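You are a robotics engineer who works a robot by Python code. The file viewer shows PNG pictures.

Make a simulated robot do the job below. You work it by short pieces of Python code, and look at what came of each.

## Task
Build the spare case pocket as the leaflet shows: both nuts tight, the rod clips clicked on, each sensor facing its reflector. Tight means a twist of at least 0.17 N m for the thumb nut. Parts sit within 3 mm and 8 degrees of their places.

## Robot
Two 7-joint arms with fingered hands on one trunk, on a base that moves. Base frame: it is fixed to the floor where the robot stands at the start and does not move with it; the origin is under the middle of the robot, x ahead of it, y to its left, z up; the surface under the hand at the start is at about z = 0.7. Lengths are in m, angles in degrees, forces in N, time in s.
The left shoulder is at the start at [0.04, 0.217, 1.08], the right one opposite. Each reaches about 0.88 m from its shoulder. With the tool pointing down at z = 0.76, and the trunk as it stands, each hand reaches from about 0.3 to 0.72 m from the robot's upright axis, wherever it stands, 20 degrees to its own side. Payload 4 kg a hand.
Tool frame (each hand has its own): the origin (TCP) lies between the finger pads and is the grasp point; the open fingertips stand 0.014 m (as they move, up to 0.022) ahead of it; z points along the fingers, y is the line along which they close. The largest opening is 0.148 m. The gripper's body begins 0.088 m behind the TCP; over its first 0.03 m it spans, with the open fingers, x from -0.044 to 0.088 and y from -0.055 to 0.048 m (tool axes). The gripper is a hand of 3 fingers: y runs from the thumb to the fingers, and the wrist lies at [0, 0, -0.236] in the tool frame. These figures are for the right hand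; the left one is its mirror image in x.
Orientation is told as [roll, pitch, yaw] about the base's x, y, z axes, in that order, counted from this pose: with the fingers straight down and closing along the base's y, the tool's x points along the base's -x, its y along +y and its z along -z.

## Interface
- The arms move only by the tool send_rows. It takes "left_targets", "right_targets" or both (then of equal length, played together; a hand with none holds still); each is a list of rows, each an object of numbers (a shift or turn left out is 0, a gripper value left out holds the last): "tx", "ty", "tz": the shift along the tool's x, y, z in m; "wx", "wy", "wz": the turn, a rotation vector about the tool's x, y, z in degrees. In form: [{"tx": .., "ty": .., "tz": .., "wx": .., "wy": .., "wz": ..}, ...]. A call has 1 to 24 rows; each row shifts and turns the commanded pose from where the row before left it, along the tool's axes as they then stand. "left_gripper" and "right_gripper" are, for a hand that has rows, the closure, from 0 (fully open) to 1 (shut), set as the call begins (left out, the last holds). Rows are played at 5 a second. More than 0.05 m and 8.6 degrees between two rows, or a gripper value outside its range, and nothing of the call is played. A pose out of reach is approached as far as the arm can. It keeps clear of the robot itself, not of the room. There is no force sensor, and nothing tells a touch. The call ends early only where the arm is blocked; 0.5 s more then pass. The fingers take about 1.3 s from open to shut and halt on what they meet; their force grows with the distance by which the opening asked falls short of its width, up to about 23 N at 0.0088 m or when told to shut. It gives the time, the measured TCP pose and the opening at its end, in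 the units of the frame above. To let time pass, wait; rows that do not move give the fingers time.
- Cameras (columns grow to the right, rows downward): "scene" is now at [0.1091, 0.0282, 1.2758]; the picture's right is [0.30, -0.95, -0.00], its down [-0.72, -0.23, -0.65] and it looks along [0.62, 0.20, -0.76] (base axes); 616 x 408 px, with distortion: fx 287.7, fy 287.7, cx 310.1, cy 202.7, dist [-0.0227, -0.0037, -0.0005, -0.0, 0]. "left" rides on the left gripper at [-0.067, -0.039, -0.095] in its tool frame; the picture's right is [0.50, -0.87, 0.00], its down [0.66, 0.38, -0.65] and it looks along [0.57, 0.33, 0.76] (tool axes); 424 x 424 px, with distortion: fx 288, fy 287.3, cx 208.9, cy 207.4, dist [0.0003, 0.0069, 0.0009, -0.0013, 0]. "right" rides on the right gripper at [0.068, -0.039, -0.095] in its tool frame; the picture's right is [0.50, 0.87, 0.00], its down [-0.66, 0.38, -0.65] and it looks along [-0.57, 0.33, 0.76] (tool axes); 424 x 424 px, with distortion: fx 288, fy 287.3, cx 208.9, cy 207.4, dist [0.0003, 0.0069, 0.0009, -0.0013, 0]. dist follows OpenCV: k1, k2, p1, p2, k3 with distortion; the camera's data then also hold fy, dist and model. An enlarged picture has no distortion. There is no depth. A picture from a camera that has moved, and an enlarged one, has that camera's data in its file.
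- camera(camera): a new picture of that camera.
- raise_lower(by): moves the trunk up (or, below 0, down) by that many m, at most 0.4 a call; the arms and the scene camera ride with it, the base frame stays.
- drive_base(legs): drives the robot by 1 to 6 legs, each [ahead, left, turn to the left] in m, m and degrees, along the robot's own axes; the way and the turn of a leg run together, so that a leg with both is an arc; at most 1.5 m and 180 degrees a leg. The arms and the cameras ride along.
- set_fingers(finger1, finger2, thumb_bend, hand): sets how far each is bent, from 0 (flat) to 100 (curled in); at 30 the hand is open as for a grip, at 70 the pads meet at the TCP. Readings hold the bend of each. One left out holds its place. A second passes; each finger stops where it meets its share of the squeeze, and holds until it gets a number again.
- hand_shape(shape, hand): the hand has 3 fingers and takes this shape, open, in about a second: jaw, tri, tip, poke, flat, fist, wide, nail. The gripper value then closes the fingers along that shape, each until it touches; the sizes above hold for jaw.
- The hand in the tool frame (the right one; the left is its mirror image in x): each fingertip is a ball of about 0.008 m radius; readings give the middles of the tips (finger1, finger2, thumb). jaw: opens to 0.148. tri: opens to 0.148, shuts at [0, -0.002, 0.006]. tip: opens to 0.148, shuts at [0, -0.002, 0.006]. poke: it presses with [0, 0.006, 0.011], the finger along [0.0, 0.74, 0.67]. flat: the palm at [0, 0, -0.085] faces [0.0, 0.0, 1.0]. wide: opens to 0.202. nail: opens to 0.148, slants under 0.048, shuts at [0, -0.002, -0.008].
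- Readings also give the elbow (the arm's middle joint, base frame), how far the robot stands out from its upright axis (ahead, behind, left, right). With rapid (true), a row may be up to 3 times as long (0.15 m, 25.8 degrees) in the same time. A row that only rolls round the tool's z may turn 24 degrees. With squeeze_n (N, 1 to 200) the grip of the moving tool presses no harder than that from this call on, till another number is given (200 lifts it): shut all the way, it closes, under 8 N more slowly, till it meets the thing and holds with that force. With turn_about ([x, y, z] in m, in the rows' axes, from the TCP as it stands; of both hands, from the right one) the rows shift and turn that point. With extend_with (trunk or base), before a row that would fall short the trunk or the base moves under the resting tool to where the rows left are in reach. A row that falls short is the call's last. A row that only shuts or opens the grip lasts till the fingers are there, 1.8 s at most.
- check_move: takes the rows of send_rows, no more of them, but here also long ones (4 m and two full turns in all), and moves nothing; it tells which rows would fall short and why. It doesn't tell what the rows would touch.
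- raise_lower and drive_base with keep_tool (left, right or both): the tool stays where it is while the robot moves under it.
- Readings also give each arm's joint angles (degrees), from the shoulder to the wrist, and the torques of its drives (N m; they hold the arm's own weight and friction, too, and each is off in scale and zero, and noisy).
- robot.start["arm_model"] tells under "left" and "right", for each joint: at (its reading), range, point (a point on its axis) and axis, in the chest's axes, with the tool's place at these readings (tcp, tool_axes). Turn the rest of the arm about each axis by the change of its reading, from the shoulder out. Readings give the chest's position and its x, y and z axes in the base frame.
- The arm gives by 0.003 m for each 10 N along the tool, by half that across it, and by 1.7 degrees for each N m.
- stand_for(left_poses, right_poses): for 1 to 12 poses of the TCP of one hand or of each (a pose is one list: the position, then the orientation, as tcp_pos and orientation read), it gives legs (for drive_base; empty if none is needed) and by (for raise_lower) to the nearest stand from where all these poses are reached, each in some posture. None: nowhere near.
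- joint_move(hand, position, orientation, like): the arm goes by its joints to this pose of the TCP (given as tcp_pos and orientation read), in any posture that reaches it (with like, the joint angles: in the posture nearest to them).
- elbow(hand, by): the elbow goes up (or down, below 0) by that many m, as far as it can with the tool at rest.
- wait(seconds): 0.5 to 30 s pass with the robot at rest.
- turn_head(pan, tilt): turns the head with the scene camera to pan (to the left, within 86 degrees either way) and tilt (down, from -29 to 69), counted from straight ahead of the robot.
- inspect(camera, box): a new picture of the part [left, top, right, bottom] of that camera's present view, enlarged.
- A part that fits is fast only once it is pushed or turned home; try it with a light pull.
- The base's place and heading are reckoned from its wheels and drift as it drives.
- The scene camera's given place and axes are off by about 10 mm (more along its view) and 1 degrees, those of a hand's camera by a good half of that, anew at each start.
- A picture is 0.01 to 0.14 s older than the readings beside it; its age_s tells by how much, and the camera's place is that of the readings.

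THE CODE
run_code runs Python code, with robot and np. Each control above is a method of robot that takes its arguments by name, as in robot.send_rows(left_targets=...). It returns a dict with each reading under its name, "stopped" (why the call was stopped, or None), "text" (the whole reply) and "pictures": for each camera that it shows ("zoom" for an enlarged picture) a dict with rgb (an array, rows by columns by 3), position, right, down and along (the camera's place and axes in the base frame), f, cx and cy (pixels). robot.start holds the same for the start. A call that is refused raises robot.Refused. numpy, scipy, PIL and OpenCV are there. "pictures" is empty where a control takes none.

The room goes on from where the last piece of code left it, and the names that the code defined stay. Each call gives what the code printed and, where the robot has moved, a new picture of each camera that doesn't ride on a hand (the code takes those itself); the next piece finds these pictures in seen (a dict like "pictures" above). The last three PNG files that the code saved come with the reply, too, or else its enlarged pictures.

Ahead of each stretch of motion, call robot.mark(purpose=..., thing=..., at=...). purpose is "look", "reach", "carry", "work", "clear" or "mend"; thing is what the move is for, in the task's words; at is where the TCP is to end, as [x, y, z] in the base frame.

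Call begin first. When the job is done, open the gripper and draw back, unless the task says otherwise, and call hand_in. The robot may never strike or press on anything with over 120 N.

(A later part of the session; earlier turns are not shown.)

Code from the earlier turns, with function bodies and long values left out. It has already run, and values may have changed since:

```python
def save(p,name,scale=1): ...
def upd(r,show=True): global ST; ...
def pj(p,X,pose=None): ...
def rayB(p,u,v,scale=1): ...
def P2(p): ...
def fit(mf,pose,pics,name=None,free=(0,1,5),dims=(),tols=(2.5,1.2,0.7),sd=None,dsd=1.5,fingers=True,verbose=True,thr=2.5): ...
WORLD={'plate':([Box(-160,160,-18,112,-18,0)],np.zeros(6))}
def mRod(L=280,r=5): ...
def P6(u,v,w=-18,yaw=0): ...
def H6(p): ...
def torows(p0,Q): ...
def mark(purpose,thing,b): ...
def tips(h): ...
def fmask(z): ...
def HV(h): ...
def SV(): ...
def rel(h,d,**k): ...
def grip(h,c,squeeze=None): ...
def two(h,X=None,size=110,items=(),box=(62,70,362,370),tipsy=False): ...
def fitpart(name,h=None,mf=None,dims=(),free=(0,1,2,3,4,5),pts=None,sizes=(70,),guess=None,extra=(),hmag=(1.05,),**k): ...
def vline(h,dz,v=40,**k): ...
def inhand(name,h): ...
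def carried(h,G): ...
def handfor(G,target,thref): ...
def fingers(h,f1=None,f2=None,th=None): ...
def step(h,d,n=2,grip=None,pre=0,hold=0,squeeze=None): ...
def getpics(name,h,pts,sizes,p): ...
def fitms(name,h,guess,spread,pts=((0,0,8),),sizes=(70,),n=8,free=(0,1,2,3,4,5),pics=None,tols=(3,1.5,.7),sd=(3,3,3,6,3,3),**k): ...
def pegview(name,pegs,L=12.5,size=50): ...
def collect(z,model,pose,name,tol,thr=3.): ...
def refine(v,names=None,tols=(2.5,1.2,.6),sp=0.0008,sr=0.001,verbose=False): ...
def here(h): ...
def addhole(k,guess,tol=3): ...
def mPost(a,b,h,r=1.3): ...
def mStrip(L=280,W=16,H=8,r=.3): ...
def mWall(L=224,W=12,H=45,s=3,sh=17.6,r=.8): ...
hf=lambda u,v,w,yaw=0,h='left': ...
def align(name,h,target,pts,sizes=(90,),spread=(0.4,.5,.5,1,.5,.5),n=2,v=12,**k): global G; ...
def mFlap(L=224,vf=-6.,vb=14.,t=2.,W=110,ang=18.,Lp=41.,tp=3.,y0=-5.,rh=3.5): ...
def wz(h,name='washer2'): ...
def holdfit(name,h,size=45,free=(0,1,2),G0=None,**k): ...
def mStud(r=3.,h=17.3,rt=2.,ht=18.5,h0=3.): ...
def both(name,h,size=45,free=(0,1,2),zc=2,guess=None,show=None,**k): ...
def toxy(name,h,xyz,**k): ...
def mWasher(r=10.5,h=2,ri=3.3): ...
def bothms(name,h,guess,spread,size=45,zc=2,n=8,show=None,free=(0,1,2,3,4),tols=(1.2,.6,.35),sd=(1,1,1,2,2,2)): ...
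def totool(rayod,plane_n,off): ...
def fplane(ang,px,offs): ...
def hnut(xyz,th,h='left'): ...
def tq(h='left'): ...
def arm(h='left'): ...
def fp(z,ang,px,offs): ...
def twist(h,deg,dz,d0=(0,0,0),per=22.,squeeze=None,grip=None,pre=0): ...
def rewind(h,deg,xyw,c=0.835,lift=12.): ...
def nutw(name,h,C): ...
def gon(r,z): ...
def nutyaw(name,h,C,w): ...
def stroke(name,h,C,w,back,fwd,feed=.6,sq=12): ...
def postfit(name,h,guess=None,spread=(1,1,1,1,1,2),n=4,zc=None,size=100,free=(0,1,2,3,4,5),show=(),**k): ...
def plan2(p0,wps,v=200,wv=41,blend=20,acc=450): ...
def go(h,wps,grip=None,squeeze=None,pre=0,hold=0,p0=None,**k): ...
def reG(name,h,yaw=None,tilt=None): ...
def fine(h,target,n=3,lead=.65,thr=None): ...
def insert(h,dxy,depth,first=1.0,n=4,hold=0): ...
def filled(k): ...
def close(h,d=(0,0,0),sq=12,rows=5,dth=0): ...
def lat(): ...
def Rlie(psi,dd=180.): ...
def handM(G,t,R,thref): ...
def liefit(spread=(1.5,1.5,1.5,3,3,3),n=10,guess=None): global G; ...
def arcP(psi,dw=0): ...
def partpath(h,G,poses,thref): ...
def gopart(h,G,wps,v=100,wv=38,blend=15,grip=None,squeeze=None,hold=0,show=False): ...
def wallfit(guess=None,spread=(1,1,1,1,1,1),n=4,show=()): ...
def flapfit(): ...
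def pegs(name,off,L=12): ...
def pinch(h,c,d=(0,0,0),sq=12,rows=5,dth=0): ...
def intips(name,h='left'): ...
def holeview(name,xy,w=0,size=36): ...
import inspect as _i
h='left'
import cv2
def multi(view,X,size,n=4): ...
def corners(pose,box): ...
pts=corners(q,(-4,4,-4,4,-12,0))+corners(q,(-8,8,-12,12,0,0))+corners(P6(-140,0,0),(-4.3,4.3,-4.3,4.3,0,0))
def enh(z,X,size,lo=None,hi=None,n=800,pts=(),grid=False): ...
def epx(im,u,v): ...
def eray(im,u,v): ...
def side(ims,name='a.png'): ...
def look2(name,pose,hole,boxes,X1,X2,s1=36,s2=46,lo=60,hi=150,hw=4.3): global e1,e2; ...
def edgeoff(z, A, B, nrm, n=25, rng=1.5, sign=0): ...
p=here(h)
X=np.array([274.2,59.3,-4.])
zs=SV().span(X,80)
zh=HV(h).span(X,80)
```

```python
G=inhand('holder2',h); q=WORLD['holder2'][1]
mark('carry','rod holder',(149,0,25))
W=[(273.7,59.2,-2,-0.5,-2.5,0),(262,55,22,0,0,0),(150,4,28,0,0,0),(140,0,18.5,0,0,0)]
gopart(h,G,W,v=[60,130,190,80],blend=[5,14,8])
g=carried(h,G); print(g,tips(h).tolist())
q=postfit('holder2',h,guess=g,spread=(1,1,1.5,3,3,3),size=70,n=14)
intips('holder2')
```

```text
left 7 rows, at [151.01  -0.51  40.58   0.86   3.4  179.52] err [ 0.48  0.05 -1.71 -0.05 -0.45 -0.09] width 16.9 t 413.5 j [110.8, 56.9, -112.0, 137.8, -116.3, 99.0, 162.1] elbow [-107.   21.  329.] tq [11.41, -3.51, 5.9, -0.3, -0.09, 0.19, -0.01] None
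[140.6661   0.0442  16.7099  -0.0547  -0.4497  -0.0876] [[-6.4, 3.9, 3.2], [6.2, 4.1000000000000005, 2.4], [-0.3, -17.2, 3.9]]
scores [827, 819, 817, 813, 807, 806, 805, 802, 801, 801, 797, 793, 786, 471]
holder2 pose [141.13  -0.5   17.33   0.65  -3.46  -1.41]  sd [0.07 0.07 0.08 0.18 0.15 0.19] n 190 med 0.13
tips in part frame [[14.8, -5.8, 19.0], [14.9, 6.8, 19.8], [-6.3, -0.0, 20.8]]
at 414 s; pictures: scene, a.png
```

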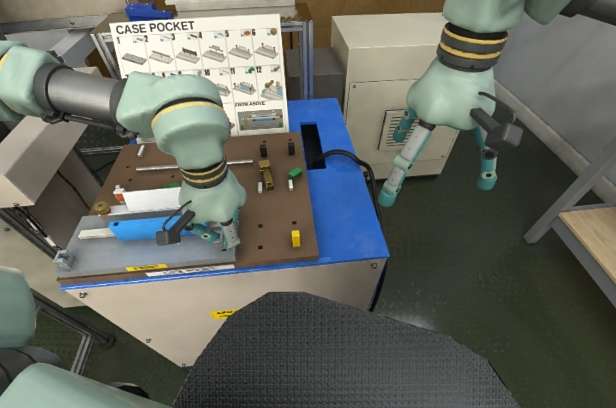

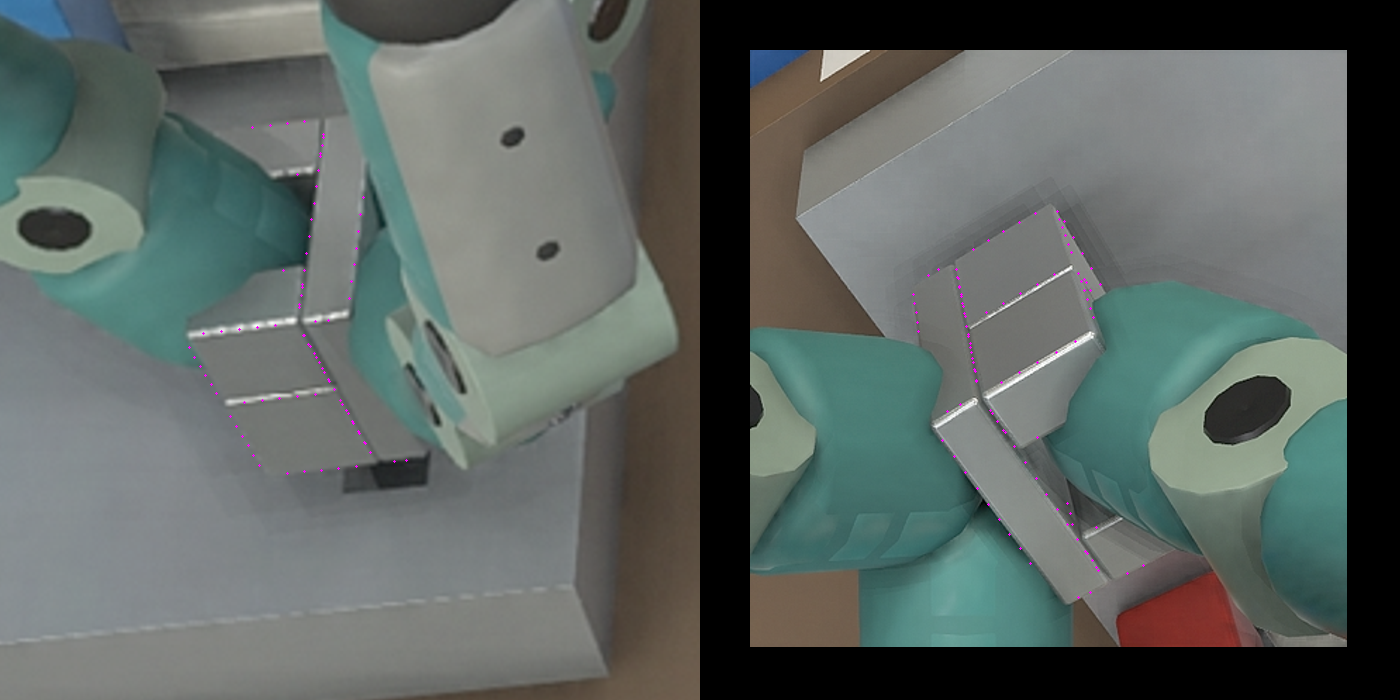

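```python
X=np.array([142,0,15.])
zs=multi(SV(),X,60); zh=multi(HV(h),X,75)
print(type(zh['view']), [a for a in dir(zh['view']) if not a.startswith('_')])
print(zh['view'].pose(zh))
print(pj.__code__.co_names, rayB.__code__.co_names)
print('hand',edgeoff(zh,(135,-18,0),(157,-18,0),(0,1,0),sign=1),edgeoff(zh,(135,-18,0),(157,-18,0),(0,1,0),sign=-1),edgeoff(zh,(160,-16,0),(160,-3,0),(1,0,0),rng=2))
print('scene',edgeoff(zs,(125,-18,0),(157,-18,0),(0,1,0),sign=1),edgeoff(zs,(125,-18,0),(157,-18,0),(0,1,0),sign=-1),edgeoff(zs,(160,-16,0),(160,-3,0),(1,0,0)),'hole',edgeoff(zs,(137,-4.3,0),(143,-4.3,0),(0,1,0),sign=-1,rng=1),edgeoff(zs,(144.3,-3.8,0),(144.3,-1,0),(1,0,0),sign=1,rng=1),edgeoff(zs,(135.7,-3.8,0),(135.7,-2,0),(1,0,0),sign=-1,rng=1))
q=WORLD['holder2'][1]
pts=corners(q,(-8,8,-12,12,0,26))+corners(P6(140,0,0),(-4.3,4.3,-4.3,4.3,0,0))+[(160,-18,0),(160,-18,-18),(130,-18,0)]
side([enh(zs,X,60,n=750,pts=pts),enh(zh,X,70,n=750,pts=pts)])
```

```text
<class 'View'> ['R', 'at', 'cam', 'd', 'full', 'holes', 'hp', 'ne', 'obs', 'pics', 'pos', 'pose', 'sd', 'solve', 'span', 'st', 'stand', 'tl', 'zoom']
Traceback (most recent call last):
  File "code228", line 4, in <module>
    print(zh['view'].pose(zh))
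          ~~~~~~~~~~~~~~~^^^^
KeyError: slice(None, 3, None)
at 414 s; pictures: 5210_zoom.png, 5211_zoom.png, 5212_zoom.png
```

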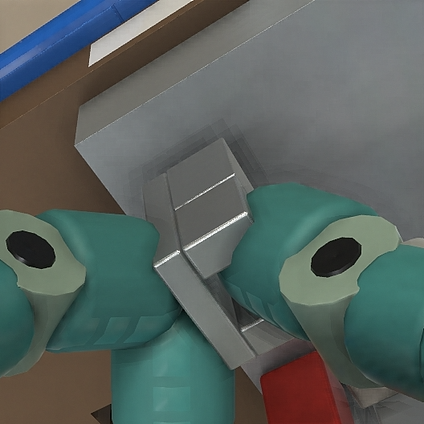

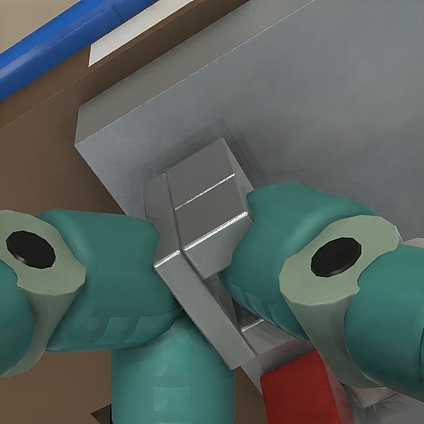

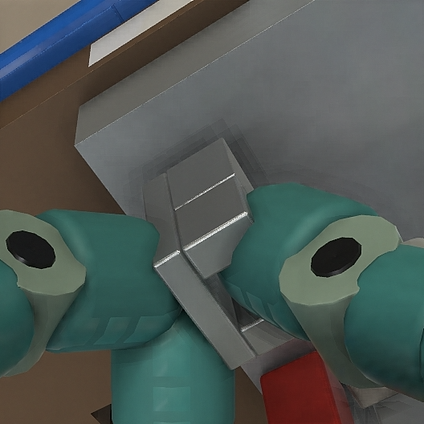

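```python
v=zh['view']; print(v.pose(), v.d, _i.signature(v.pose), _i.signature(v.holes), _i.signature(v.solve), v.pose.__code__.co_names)
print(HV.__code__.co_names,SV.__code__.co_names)
print('hand',edgeoff(zh,(135,-18,0),(157,-18,0),(0,1,0),sign=1),edgeoff(zh,(135,-18,0),(157,-18,0),(0,1,0),sign=-1),edgeoff(zh,(160,-16,0),(160,-3,0),(1,0,0),rng=2))
print('scene',edgeoff(zs,(125,-18,0),(157,-18,0),(0,1,0),sign=1),edgeoff(zs,(125,-18,0),(157,-18,0),(0,1,0),sign=-1),edgeoff(zs,(160,-16,0),(160,-3,0),(1,0,0)),'hole',edgeoff(zs,(137,-4.3,0),(143,-4.3,0),(0,1,0),sign=-1,rng=1),edgeoff(zs,(144.3,-3.8,0),(144.3,-1,0),(1,0,0),sign=1,rng=1),edgeoff(zs,(135.7,-3.8,0),(135.7,-2,0),(1,0,0),sign=-1,rng=1))
q=WORLD['holder2'][1]
pts=corners(q,(-8,8,-12,12,0,26))+corners(P6(140,0,0),(-4.3,4.3,-4.3,4.3,0,0))+[(160,-18,0),(160,-18,-18),(130,-18,0)]
side([enh(zs,X,60,n=750,pts=pts),enh(zh,X,70,n=750,pts=pts)])
```

```text
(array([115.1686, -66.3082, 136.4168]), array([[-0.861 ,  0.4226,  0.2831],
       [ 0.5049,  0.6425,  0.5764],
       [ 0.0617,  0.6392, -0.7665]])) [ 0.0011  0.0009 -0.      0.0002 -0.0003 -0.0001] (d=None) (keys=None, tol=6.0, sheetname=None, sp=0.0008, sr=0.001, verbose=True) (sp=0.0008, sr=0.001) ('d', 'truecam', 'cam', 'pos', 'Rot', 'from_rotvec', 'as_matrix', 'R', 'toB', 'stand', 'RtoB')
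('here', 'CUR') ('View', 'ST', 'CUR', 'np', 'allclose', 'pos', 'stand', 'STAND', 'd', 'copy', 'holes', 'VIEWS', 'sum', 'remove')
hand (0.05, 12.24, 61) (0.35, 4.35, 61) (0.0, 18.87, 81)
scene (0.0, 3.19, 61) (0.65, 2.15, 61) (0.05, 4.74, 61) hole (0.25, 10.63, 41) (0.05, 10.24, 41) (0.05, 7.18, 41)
at 414 s; pictures: a.png
```

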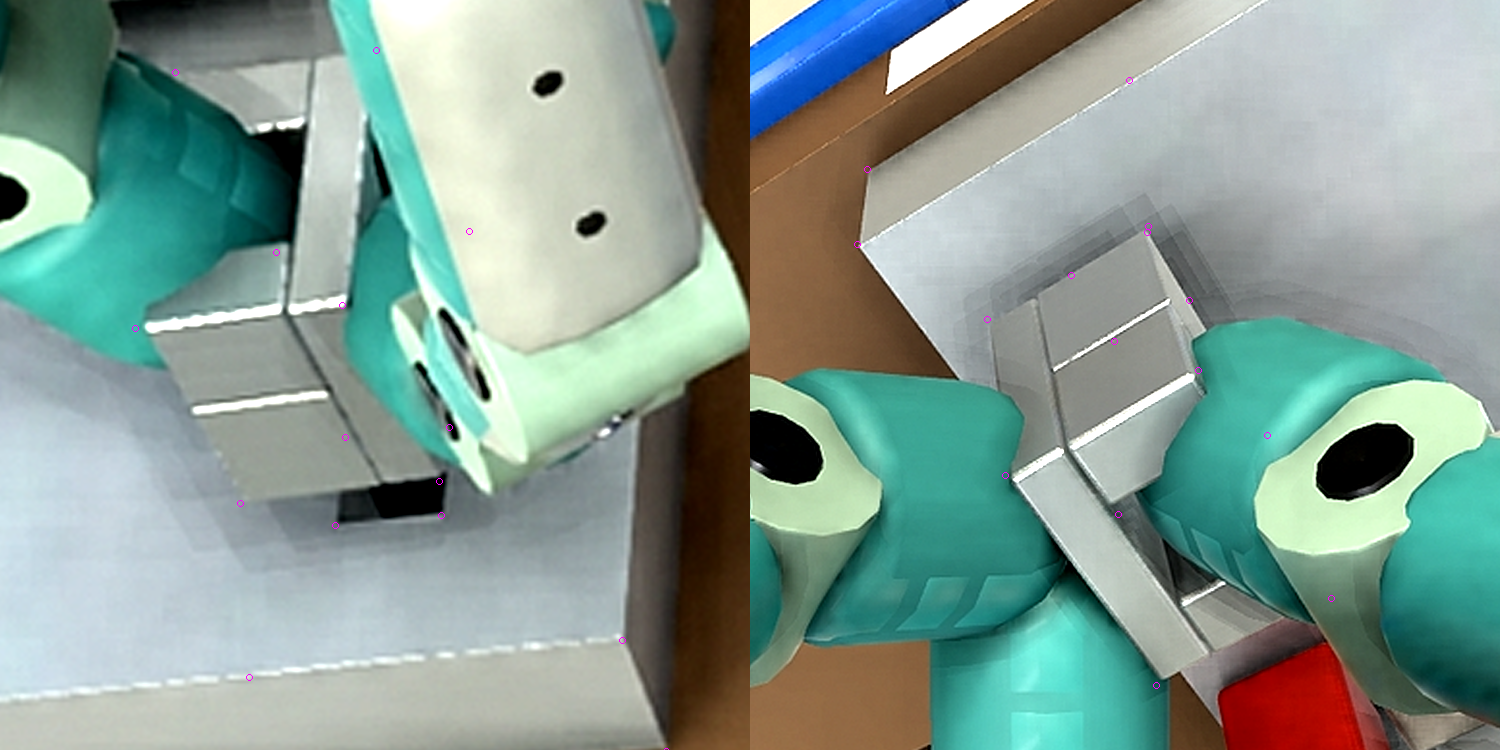

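```python
def ridge(z,A,B,nrm,rng=1.6,n=15,sign=-1,sig=0.8):
    A=np.array(A,float);B=np.array(B,float);nrm=np.array(nrm,float)
    I=cv2.GaussianBlur(z['rgb'].astype(np.float32).mean(2),(0,0),sig)
    s=np.arange(-rng,rng+1e-6,0.025); pr=[]
    for t in np.linspace(0,1,n):
        uv=pj(z,(A+(B-A)*t)[None]+s[:,None]*nrm[None]).astype(np.float32)
        pr.append(cv2.remap(I,uv[None,:,0],uv[None,:,1],cv2.INTER_CUBIC)[0])
    pr=np.mean(pr,0); from scipy.ndimage import gaussian_filter1d as gf
    d2=gf(pr,8,order=2,mode='nearest')*(-sign); j=np.argmax(d2)
    return (A+B)/2+s[j]*nrm, s[j]
def seamtri(pose,pics,ysign=-1,hs=(2.5,6,9.5,16,19,22),x=3.2):
    t,R=P2(pose); L=lambda *x:t+R@np.array(x,float); out=[]
    for hh in hs:
        N=[];d=[]
        for z in pics:
            P,s=ridge(z,L(x,12*ysign,hh-1.5),L(x,12*ysign,hh+1.5),R[:,0])
            o=z['view'].pose()[0]; n=np.cross(P-o,R[:,2]); n/=np.linalg.norm(n); N.append(n); d.append(n@P)
        N.append(R[:,2]); d.append(R[:,2]@L(x,12*ysign,hh))
        P=np.linalg.solve(np.array(N),np.array(d)); out.append(np.r_[hh,P])
    return np.array(out)
S=seamtri(q,[zs,zh]); print(S.round(2))
cu=np.polyfit(S[:,3],S[:,1],1); cv=np.polyfit(S[:,3],S[:,2],1); print(np.degrees(cu[0]),np.degrees(cv[0]),np.polyval(cu,16.7),np.polyval(cv,16.7))
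# horizontal seam, for yaw and height
t,R=P2(q); L=lambda *x:t+R@np.array(x,float)
for z in (zs,zh): print([round(ridge(z,L(x-1,-12,13),L(x+1,-12,13),R[:,2],sign=1,rng=2)[1],2) for x in (-6,-3,1)],[round(ridge(z,L(3.2,y-1,26),L(3.2,y+1,26),R[:,0])[1],2) for y in (-10,-7.5,7.5,10)])
side([enh(zs,(142,-10,30),40,n=750),enh(zh,(142,-10,30),40,n=750)])
```

```text
[[  2.5  144.03 -12.18  19.88]
 [  6.   143.8  -12.28  23.37]
 [  9.5  143.58 -12.26  26.86]
 [ 16.   143.12 -12.15  33.35]
 [ 19.   142.91 -12.23  36.34]
 [ 22.   142.73 -12.27  39.33]]
-3.8669287425783363 -0.028372380955687018 144.24925646991775 -12.220838612769764
[np.float64(1.05), np.float64(1.1), np.float64(1.3)] [np.float64(0.3), np.float64(0.22), np.float64(-0.13), np.float64(-0.2)]
[np.float64(1.07), np.float64(1.3), np.float64(1.5)] [np.float64(-0.05), np.float64(-0.1), np.float64(-0.53), np.float64(-0.63)]
at 414 s; pictures: a.png
```

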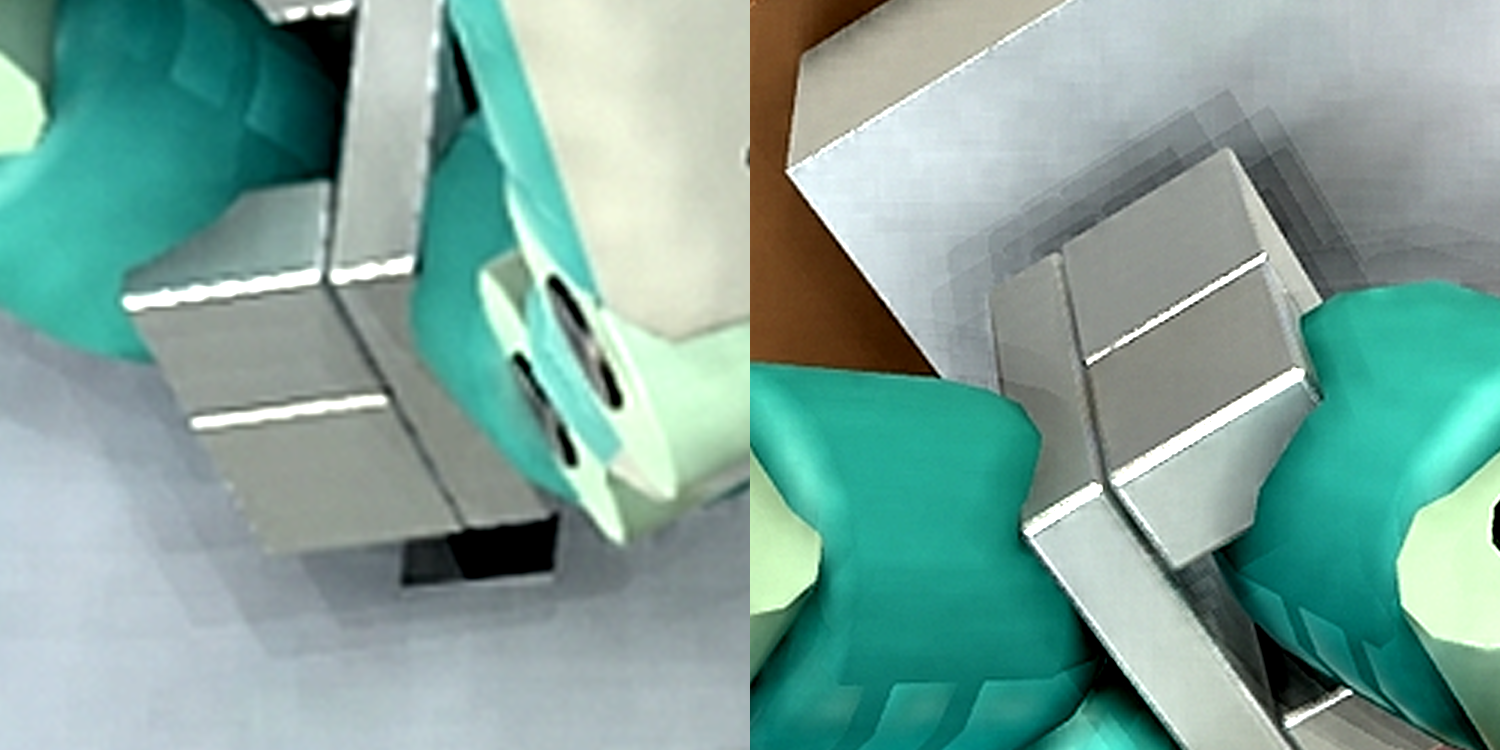

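```python
q=np.array([141.05,-0.45,17.4,0.0,-3.87,0.1]); WORLD['holder2']=(WORLD['holder2'][0],q)
G=inhand('holder2',h)
gopart(h,G,[(140,0,14.8,0,0,0)],v=12,wv=10)
g=carried(h,G); print(g,tips(h).tolist())
X=np.array([142,0,15.])
zs=multi(SV(),X,60); zh=multi(HV(h),X,75)
def seampose(g,zs,zh):
    S=seamtri(g,[zs,zh]); cu=np.polyfit(S[:,3],S[:,1],1); cv=np.polyfit(S[:,3],S[:,2],1)
    print('tilt v',np.degrees(cu[0]).round(2),'tilt u',-np.degrees(cv[0]).round(2),'centre',(np.polyval(cu,g[2])-3.2).round(2),(np.polyval(cv,g[2])+11.75).round(2),'tip',(np.polyval(cu,g[2]-12)-3.2).round(2),(np.polyval(cv,g[2]-12)+11.75).round(2))
    print('hand',edgeoff(zh,(135,-18,0),(157,-18,0),(0,1,0),sign=1),edgeoff(zh,(160,-16,0),(160,-3,0),(1,0,0),rng=2),'scene',edgeoff(zs,(125,-18,0),(157,-18,0),(0,1,0),sign=1),edgeoff(zs,(160,-16,0),(160,-3,0),(1,0,0)))
seampose(g,zs,zh)
pts=corners(g,(-8,8,-12,12,0,26))+corners(P6(140,0,0),(-4.3,4.3,-4.3,4.3,0,0))+[(160,-18,0),(160,-18,-18),(130,-18,0)]
side([enh(zs,X,60,n=750,pts=pts),enh(zh,X,70,n=750,pts=pts)])
```

```text
left 2 rows, at [152.17   0.3   37.33   1.16   7.64 179.57] err [0.67 0.38 0.07 0.29 0.38 0.17] width 16.9 t 414.3 j [110.6, 53.0, -113.2, 136.5, -117.1, 101.7, 163.0] elbow [-86.  32. 333.] tq [12.1, -3.1, 5.88, -0.28, -0.02, 0.26, 0.01] None
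[140.5195   0.4701  14.9497   0.3086   0.3725   0.1581] [[-6.4, 3.9, 3.2], [6.2, 4.1000000000000005, 2.4], [-0.3, -17.2, 3.9]]
tilt v 0.28 tilt u 0.06 centre 140.5 0.39 tip 140.44 0.4
hand (-0.05, 10.09, 61) (0.0, 16.19, 81) scene (-0.2, 2.45, 61) (-0.05, 3.92, 61)
at 414 s; pictures: scene, a.png
```

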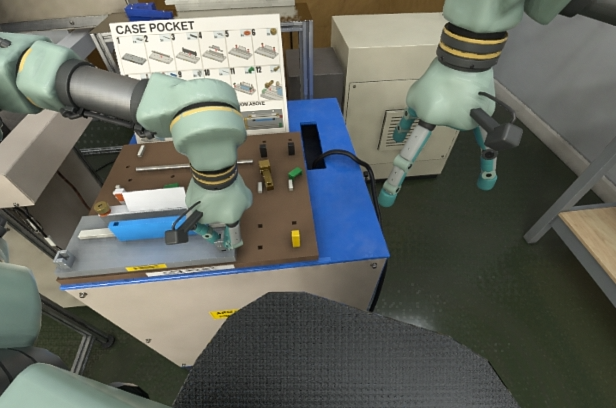

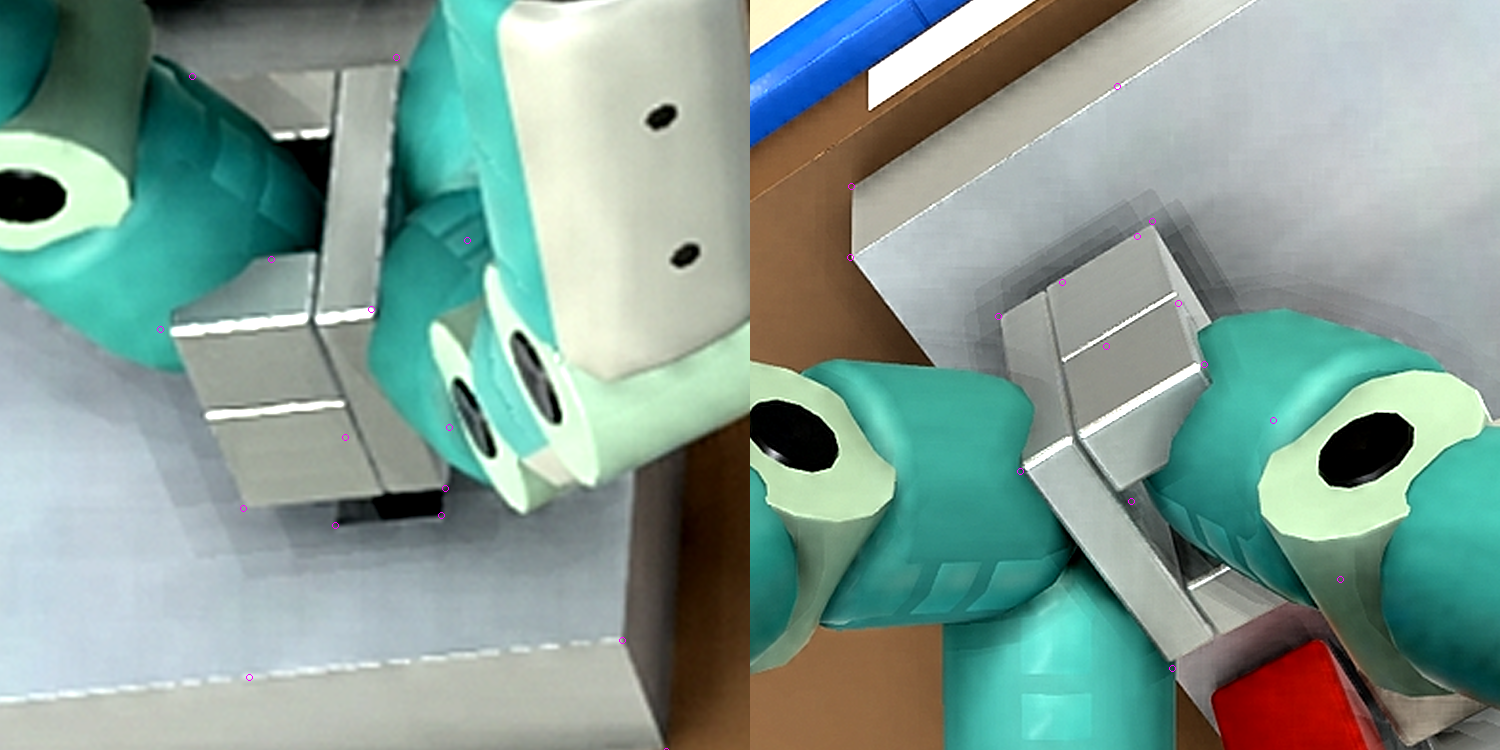

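```python
insert(h,(-0.4,-0.4),7,first=1.0,n=4)
g=carried(h,G); print(g)
X=np.array([142,0,12.])
zs=multi(SV(),X,60,2); zh=multi(HV(h),X,75,2)
seampose(g,zs,zh)
pts=corners(g,(-8,8,-12,12,0,26))+corners(P6(140,0,0),(-4.3,4.3,-4.3,4.3,0,0))+[(160,-18,0),(160,-18,-18),(130,-18,0)]
side([enh(zs,X,60,n=750,pts=pts),enh(zh,X,70,n=750,pts=pts)])
```

```text
insert moved [-0.46 -0.5  -6.96 -0.04  0.07  0.03] of (-0.4, -0.4) 7 tips [[-6.4, 3.9, 3.2], [6.2, 4.1, 2.4], [-0.3, -17.2, 3.9]] chest [0.1239, -0.2125, 0.9966] tq [12.16, -3.68, 6.03, -0.63, -0.04, 0.16, -0.02] None
[140.0289  -0.0546   8.0075   0.2678   0.4446   0.1927]
tilt v 0.29 tilt u 0.19 centre 139.96 -0.38 tip 139.9 -0.34
hand (-0.05, 7.2, 61) (0.05, 7.61, 81) scene (-0.25, 1.91, 61) (-0.05, 2.34, 61)
at 416 s; pictures: scene, a.png
```

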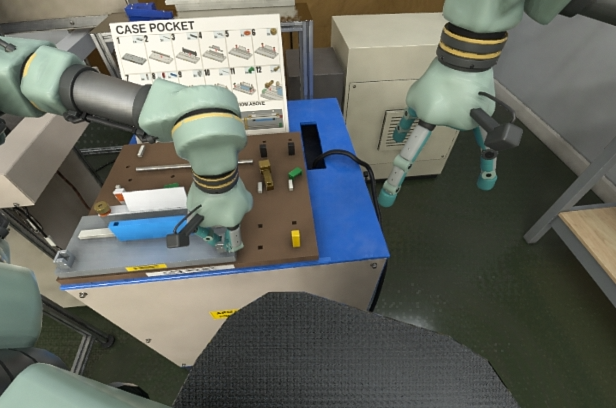

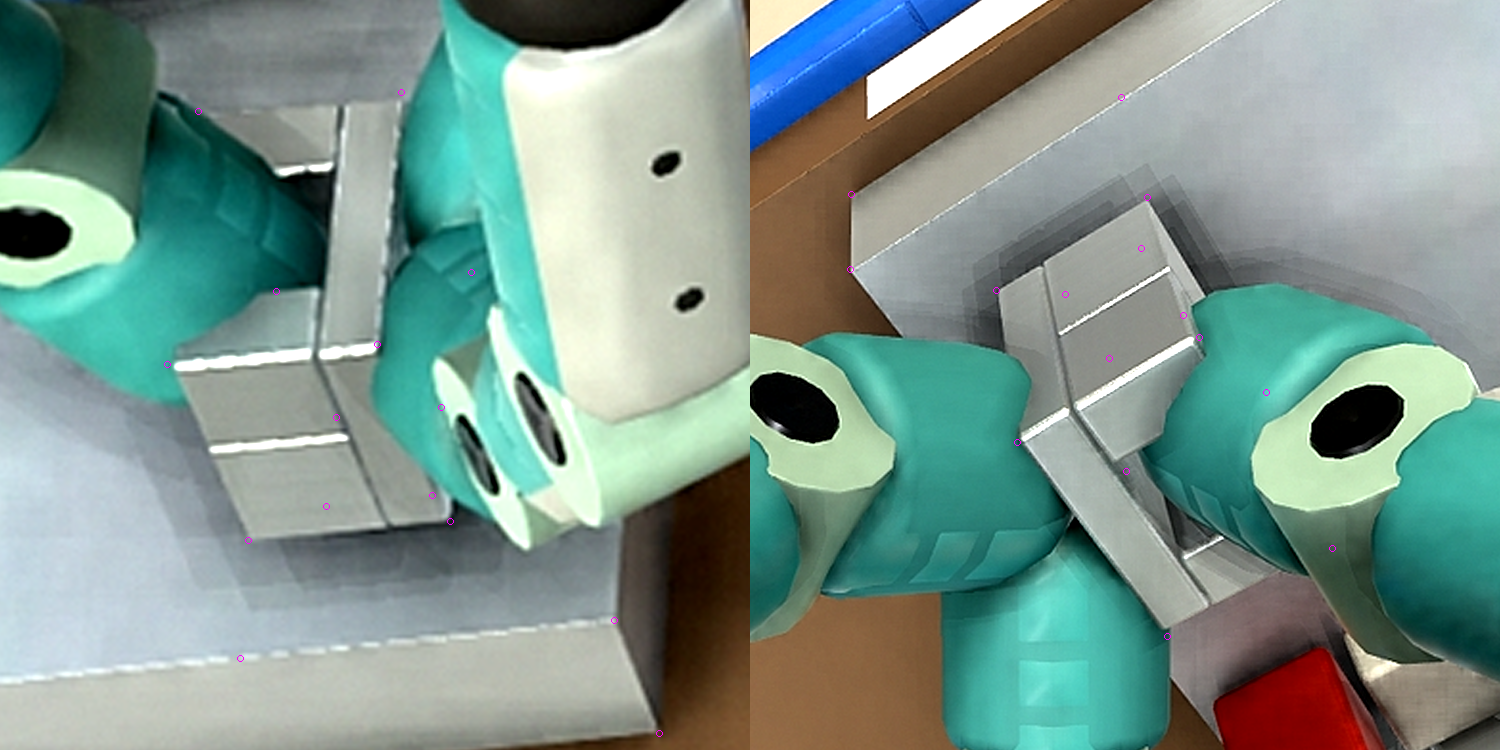

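```python
step(h,(0,0.15,-7.9),n=3)
g=carried(h,G); print(g,tips(h).tolist()); tq()
if g[2]<0.9:
    mark('clear','rod holder',(150,0,110))
    grip(h,0.68)
    q=postfit('holder2',h,guess=(140,0,0,0,0,0),spread=(.5,.5,1,1,1,2),size=70,n=8)
```

```text
left step [ 0.    0.15 -7.9   0.    0.    0.  ] at [151.88   0.17  22.61   1.2    7.69 179.65] moved [ 0.17  0.37 -7.76  0.09 -0.02  0.05] width 16.9 t 416.8
[140.2091   0.3403   0.2419   0.3606   0.4193   0.2394] [[-6.4, 3.9, 3.2], [6.2, 4.1000000000000005, 2.4], [-0.3, -17.2, 3.9]]
left grip 0.68 at [151.46   0.23  22.6    1.21   7.69 179.65] width 47.8 tips [[-28.0, 15.9, 5.6], [28.3, 15.4, 5.7], [1.2, -31.7, 6.0]] t 418.1
scores [1418, 1417, 1412, 1411, 1411, 1410, 1398, 1389]
holder2 pose [140.17   0.11   0.57  -0.72   0.35   0.08]  sd [0.03 0.06 0.07 0.15 0.09 0.1 ] n 339 med 0.11
at 418 s; pictures: scene, a.png
```

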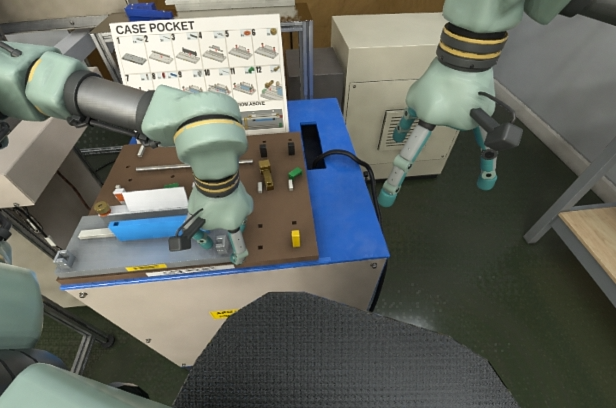

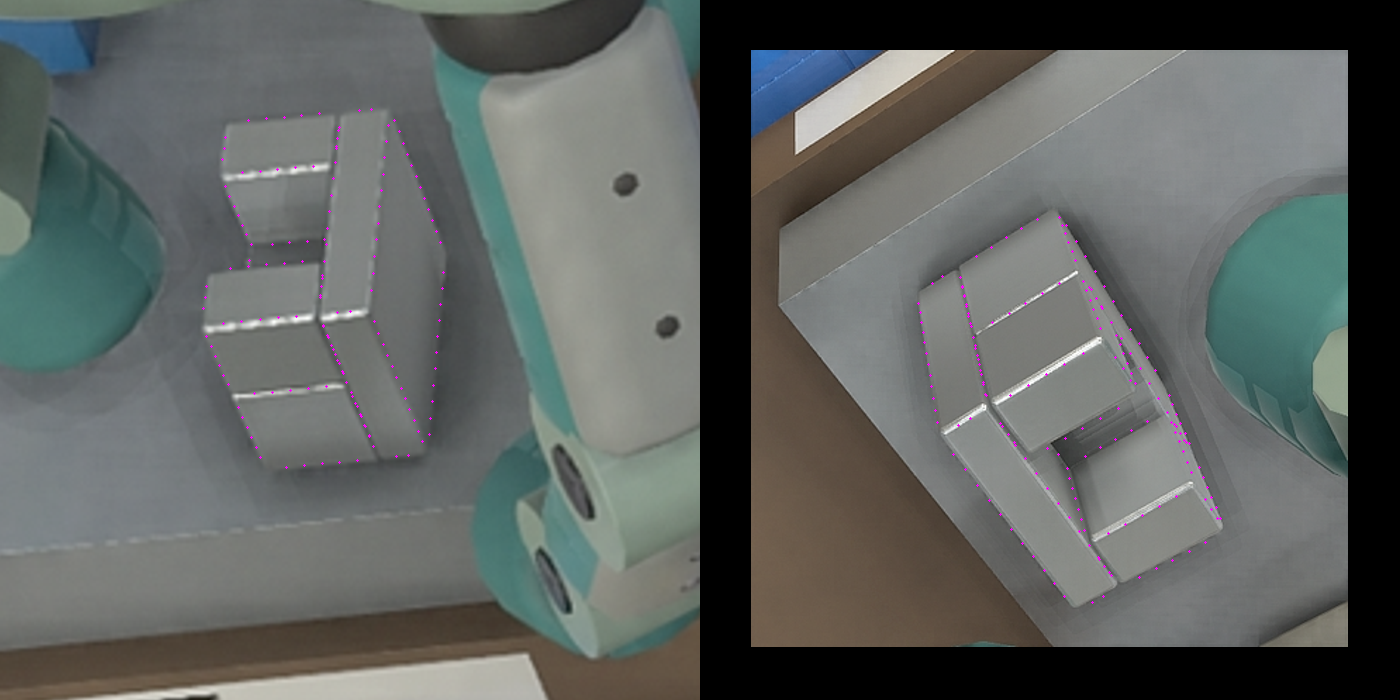

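```python
filled('sFR'); WORLD['holder2']=(WORLD['holder2'][0],P6(140.1,0,0,0))
p=here(h)
mark('reach','rod',(46.3,264.8,-18))
go(h,[(p[0]+6,p[1],85,0,2,165),(150,40,122,0,0,120),(80,190,122,0,0,-15),(46.3,264.8,50,0,0,-91)],v=[130,200,200,150],wv=42,blend=[18,30,40])
sv=SV()
z=sv.span(np.array([46,259,-13.]),330); save(z,'a.png',2)
s=robot.camera(camera='scene')['pictures']['scene']
```

```text
left 34 rows, at [ 45.43 264.62  48.19  -0.52  -0.44 -90.93] err [-0.87 -0.18 -1.81 -0.52 -0.44  0.07] width 47.3 t 426.0 j [112.9, 54.5, -126.3, 73.3, -99.4, 92.8, -171.5] elbow [-99.  26. 339.] tq [15.92, -5.69, 6.97, -1.62, -0.1, 0.06, 0.01] None
at 426 s; pictures: scene, a.png
```

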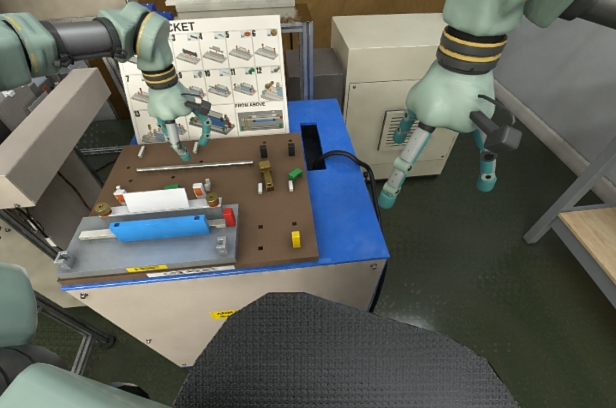

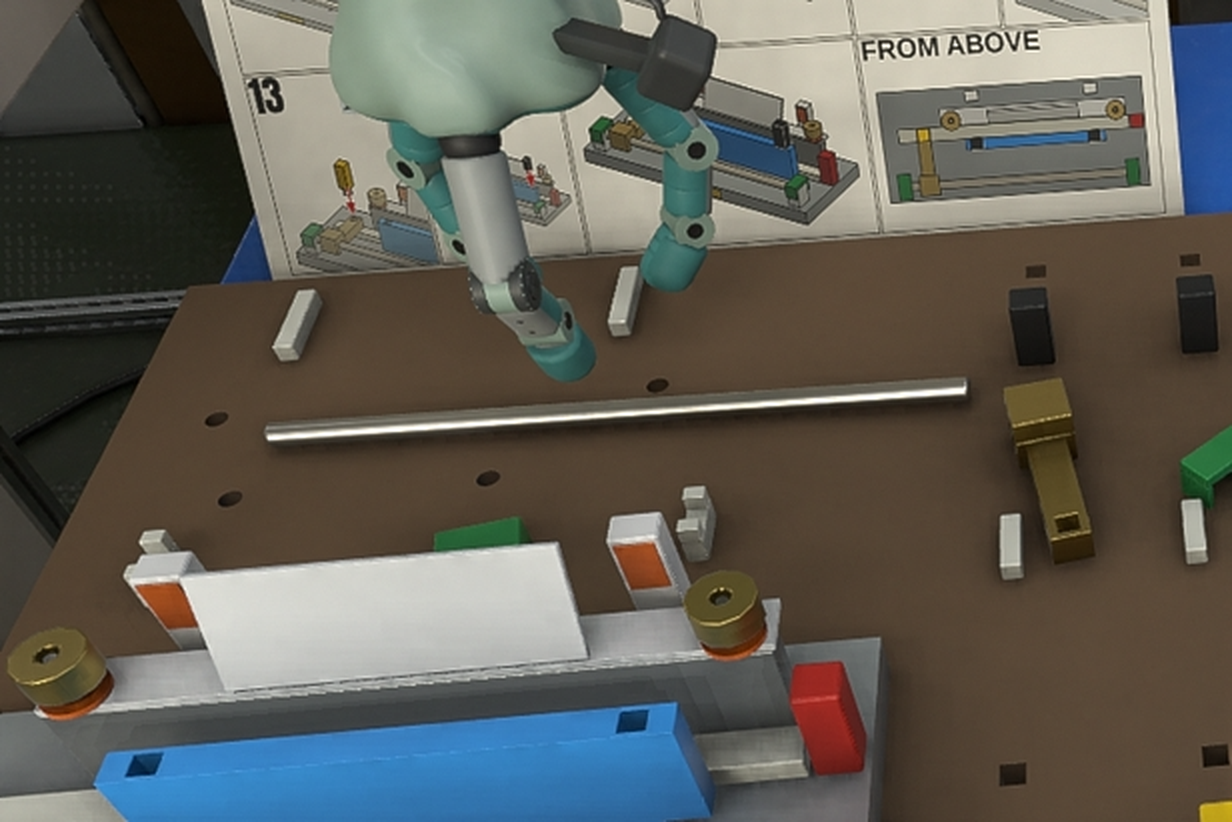

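```python
q=WORLD['rod'][1]; t,R=P2(q)
EL=t+R@np.array([-140,0,0]); ER=t+R@np.array([140,0,0])
zl=multi(sv,EL,50,2); zr=multi(sv,ER,50,2); hv=HV(h); zh=hv.span(t,150)
def ring(c,R,r=5,n=12): return [c+R@np.array([0,r*np.cos(a),r*np.sin(a)]) for a in np.arange(n)*2*np.pi/n]
ims=[enh(zl,EL,40,n=500,pts=ring(EL,R)),enh(zr,ER,40,n=500,pts=ring(ER,R)),enh(zh,t,120,n=500,pts=ring(t,R)+ring(t+R[:,0]*40,R)+ring(t-R[:,0]*40,R))]
side(ims)
def chk(h,wps,p0=None):
    p=here(h) if p0 is None else p0
    r=robot.check_move(**{h+'_targets':torows(p,np.array([H6(w) for w in wps],float))}); print(r['text'][:600])
chk(h,[(46.3,264.8,-19,0,0,-91),(46.3,264.8,120,0,0,-91),(0,6,120,0,0,-90),(0,6,12,0,0,-90)])
```

```text
left hand would fall short: row 2 (row 2: joint 7 at its end (1 is at the shoulder); short by 0.038 m and 0.0 degrees; another posture of the arm reaches the last pose; with extend_with the robot looks for a place from which the rows are in reach)
left fingertips at the last pose, as now bent (base frame): [[0.43, 0.168, 0.741], [0.406, 0.219, 0.741], [0.374, 0.173, 0.741]]
at 426 s; pictures: scene, a.png
```

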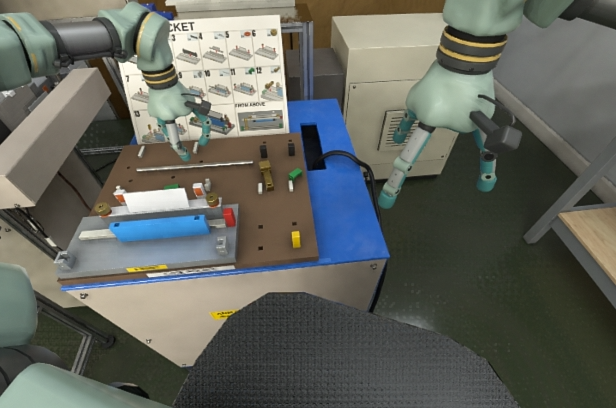

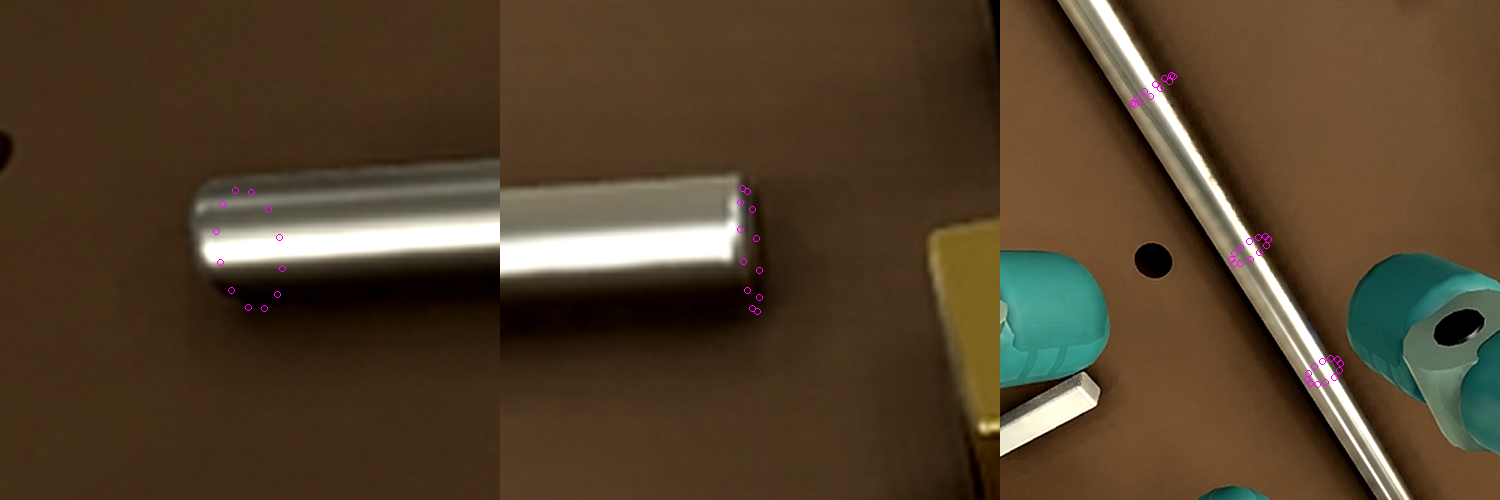

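```python
def sil(z,c,R,r=5):
    # silhouette lines of a rod (axis R[:,0]) as seen from z: returns the two tangent points and the side direction
    o=z['view'].pose()[0]; d=c-o; d-=R[:,0]*(d@R[:,0]); d/=np.linalg.norm(d); s=np.cross(R[:,0],d); return s,d
for z,xs in ((zl,(-130,)),(zr,(130,)),(zh,(-40,0,40))):
    for x in xs:
        c=t+R[:,0]*x; s,d=sil(z,c,R)
        a=edgeoff(z,c-R[:,0]*6+s*5,c+R[:,0]*6+s*5,s,rng=2.2,sign=-1); b=edgeoff(z,c-R[:,0]*6-s*5,c+R[:,0]*6-s*5,-s,rng=2.2,sign=-1)
        print(z['cam'],x,s.round(2),a,b)
for z,E,sg in ((zl,EL,-1),(zr,ER,1)):
    o=z['view'].pose()[0]; s,d=sil(z,E,R)
    P=E+R[:,1]*1.0-d*5
    print(edgeoff(z,P-s*1.5,P+s*1.5,R[:,0]*sg,rng=4,sign=-1))
for th1,th2 in ((-85,-86),(-80,-84),(-74,-80)):
    print(th1); chk(h,[(45.3,266,-19,0,0,-91),(45.3,262,25,0,0,-90),(40,200,102,0,0,th1),(10,60,104,0,0,th2),(0,6,80,0,0,-90),(0,6,12,0,0,-90)])
side(ims)
```

```text
scene -130 [0.01 0.64 0.76] (-0.55, 7.07, 89) (-2.2, 2.94, 89)
scene 130 [0.01 0.64 0.76] (1.1, 10.36, 89) (-2.2, 2.53, 89)
left -40 [0.02 0.98 0.22] (-1.45, 20.14, 89) (-1.8, 4.59, 89)
left 0 [0.02 0.98 0.22] (1.55, 21.34, 89) (-2.2, 3.14, 89)
left 40 [0.02 0.98 0.22] (1.55, 17.73, 89) (-2.2, 3.48, 89)
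(1.55, 18.43, 161)
(-0.15, 16.66, 161)
-85
every row is in reach
left fingertips at the last pose, as now bent (base frame): [[0.43, 0.168, 0.741], [0.406, 0.219, 0.741], [0.374, 0.173, 0.741]]
-80
every row is in reach
left fingertips at the last pose, as now bent (base frame): [[0.43, 0.168, 0.741], [0.406, 0.219, 0.741], [0.374, 0.173, 0.741]]
-74
every row is in reach
left fingertips at the last pose, as now bent (base frame): [[0.43, 0.168, 0.741], [0.406, 0.219, 0.741], [0.374, 0.173, 0.741]]
at 426 s; pictures: scene, a.png
```

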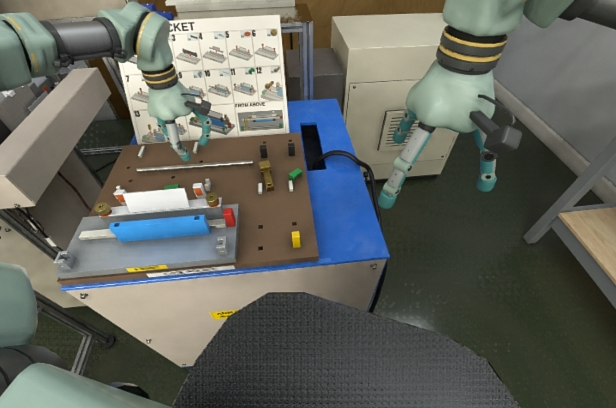

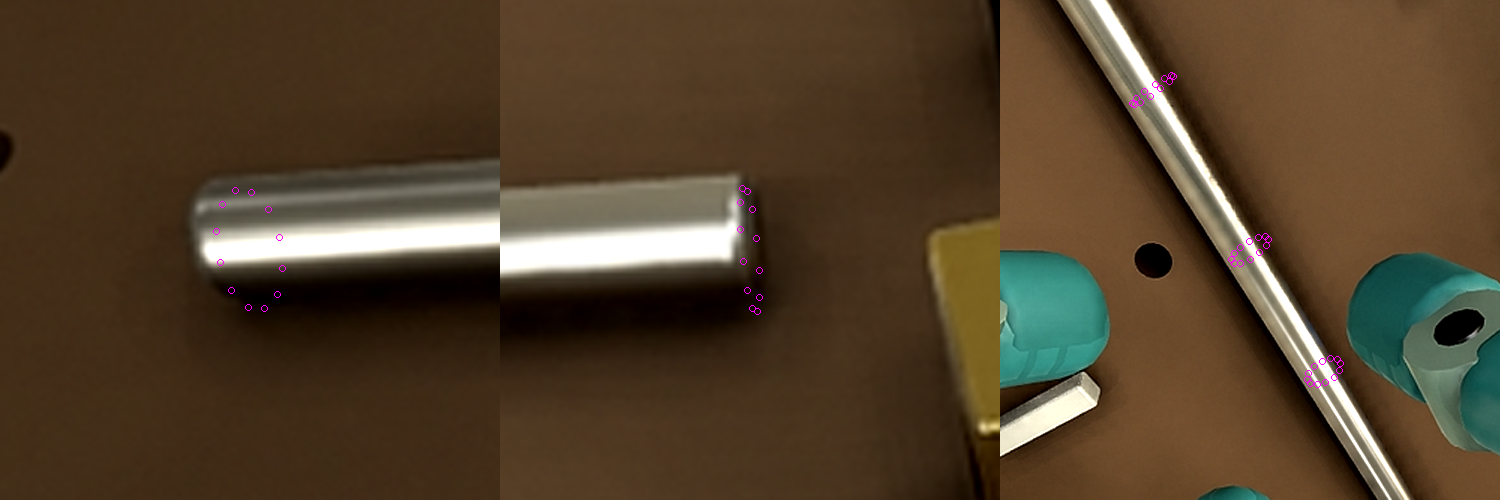

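```python
WORLD['rod']=(mRod(282,5),np.array([45.55,260.7,-13,0,0,-1.0]))
upd(robot.hand_shape(shape='nail',hand=h))
go(h,[(45.65,266.3,-12,0,0,-91)],grip=0.80,pre=2,v=70)
print(tips(h))
hv=HV(h); t,R=P2(WORLD['rod'][1])
zh=hv.span(t,90); zs=SV().span(t,90)
pts=ring(t,R)+ring(t+R[:,0]*25,R)+ring(t-R[:,0]*25,R)
side([enh(zs,t,90,n=700,pts=pts),enh(zh,t,80,n=700,pts=pts)])
```

```text
left 7 rows, at [ 46.13 264.74 -12.84   0.02   0.09 -90.7 ] err [ 0.48 -1.56 -0.84  0.02  0.09  0.3 ] width 30.1 t 430.9 j [105.0, 54.6, -124.6, 73.3, -99.4, 84.7, -167.1] elbow [-95.  34. 309.] tq [15.32, -4.05, 6.84, -1.77, 0.08, 0.02, -0.02] None
[[-20.5  10.5  -8.4]
 [ 20.9  11.   -8.3]
 [  0.2 -22.8  -7.9]]
at 431 s; pictures: scene, a.png
```

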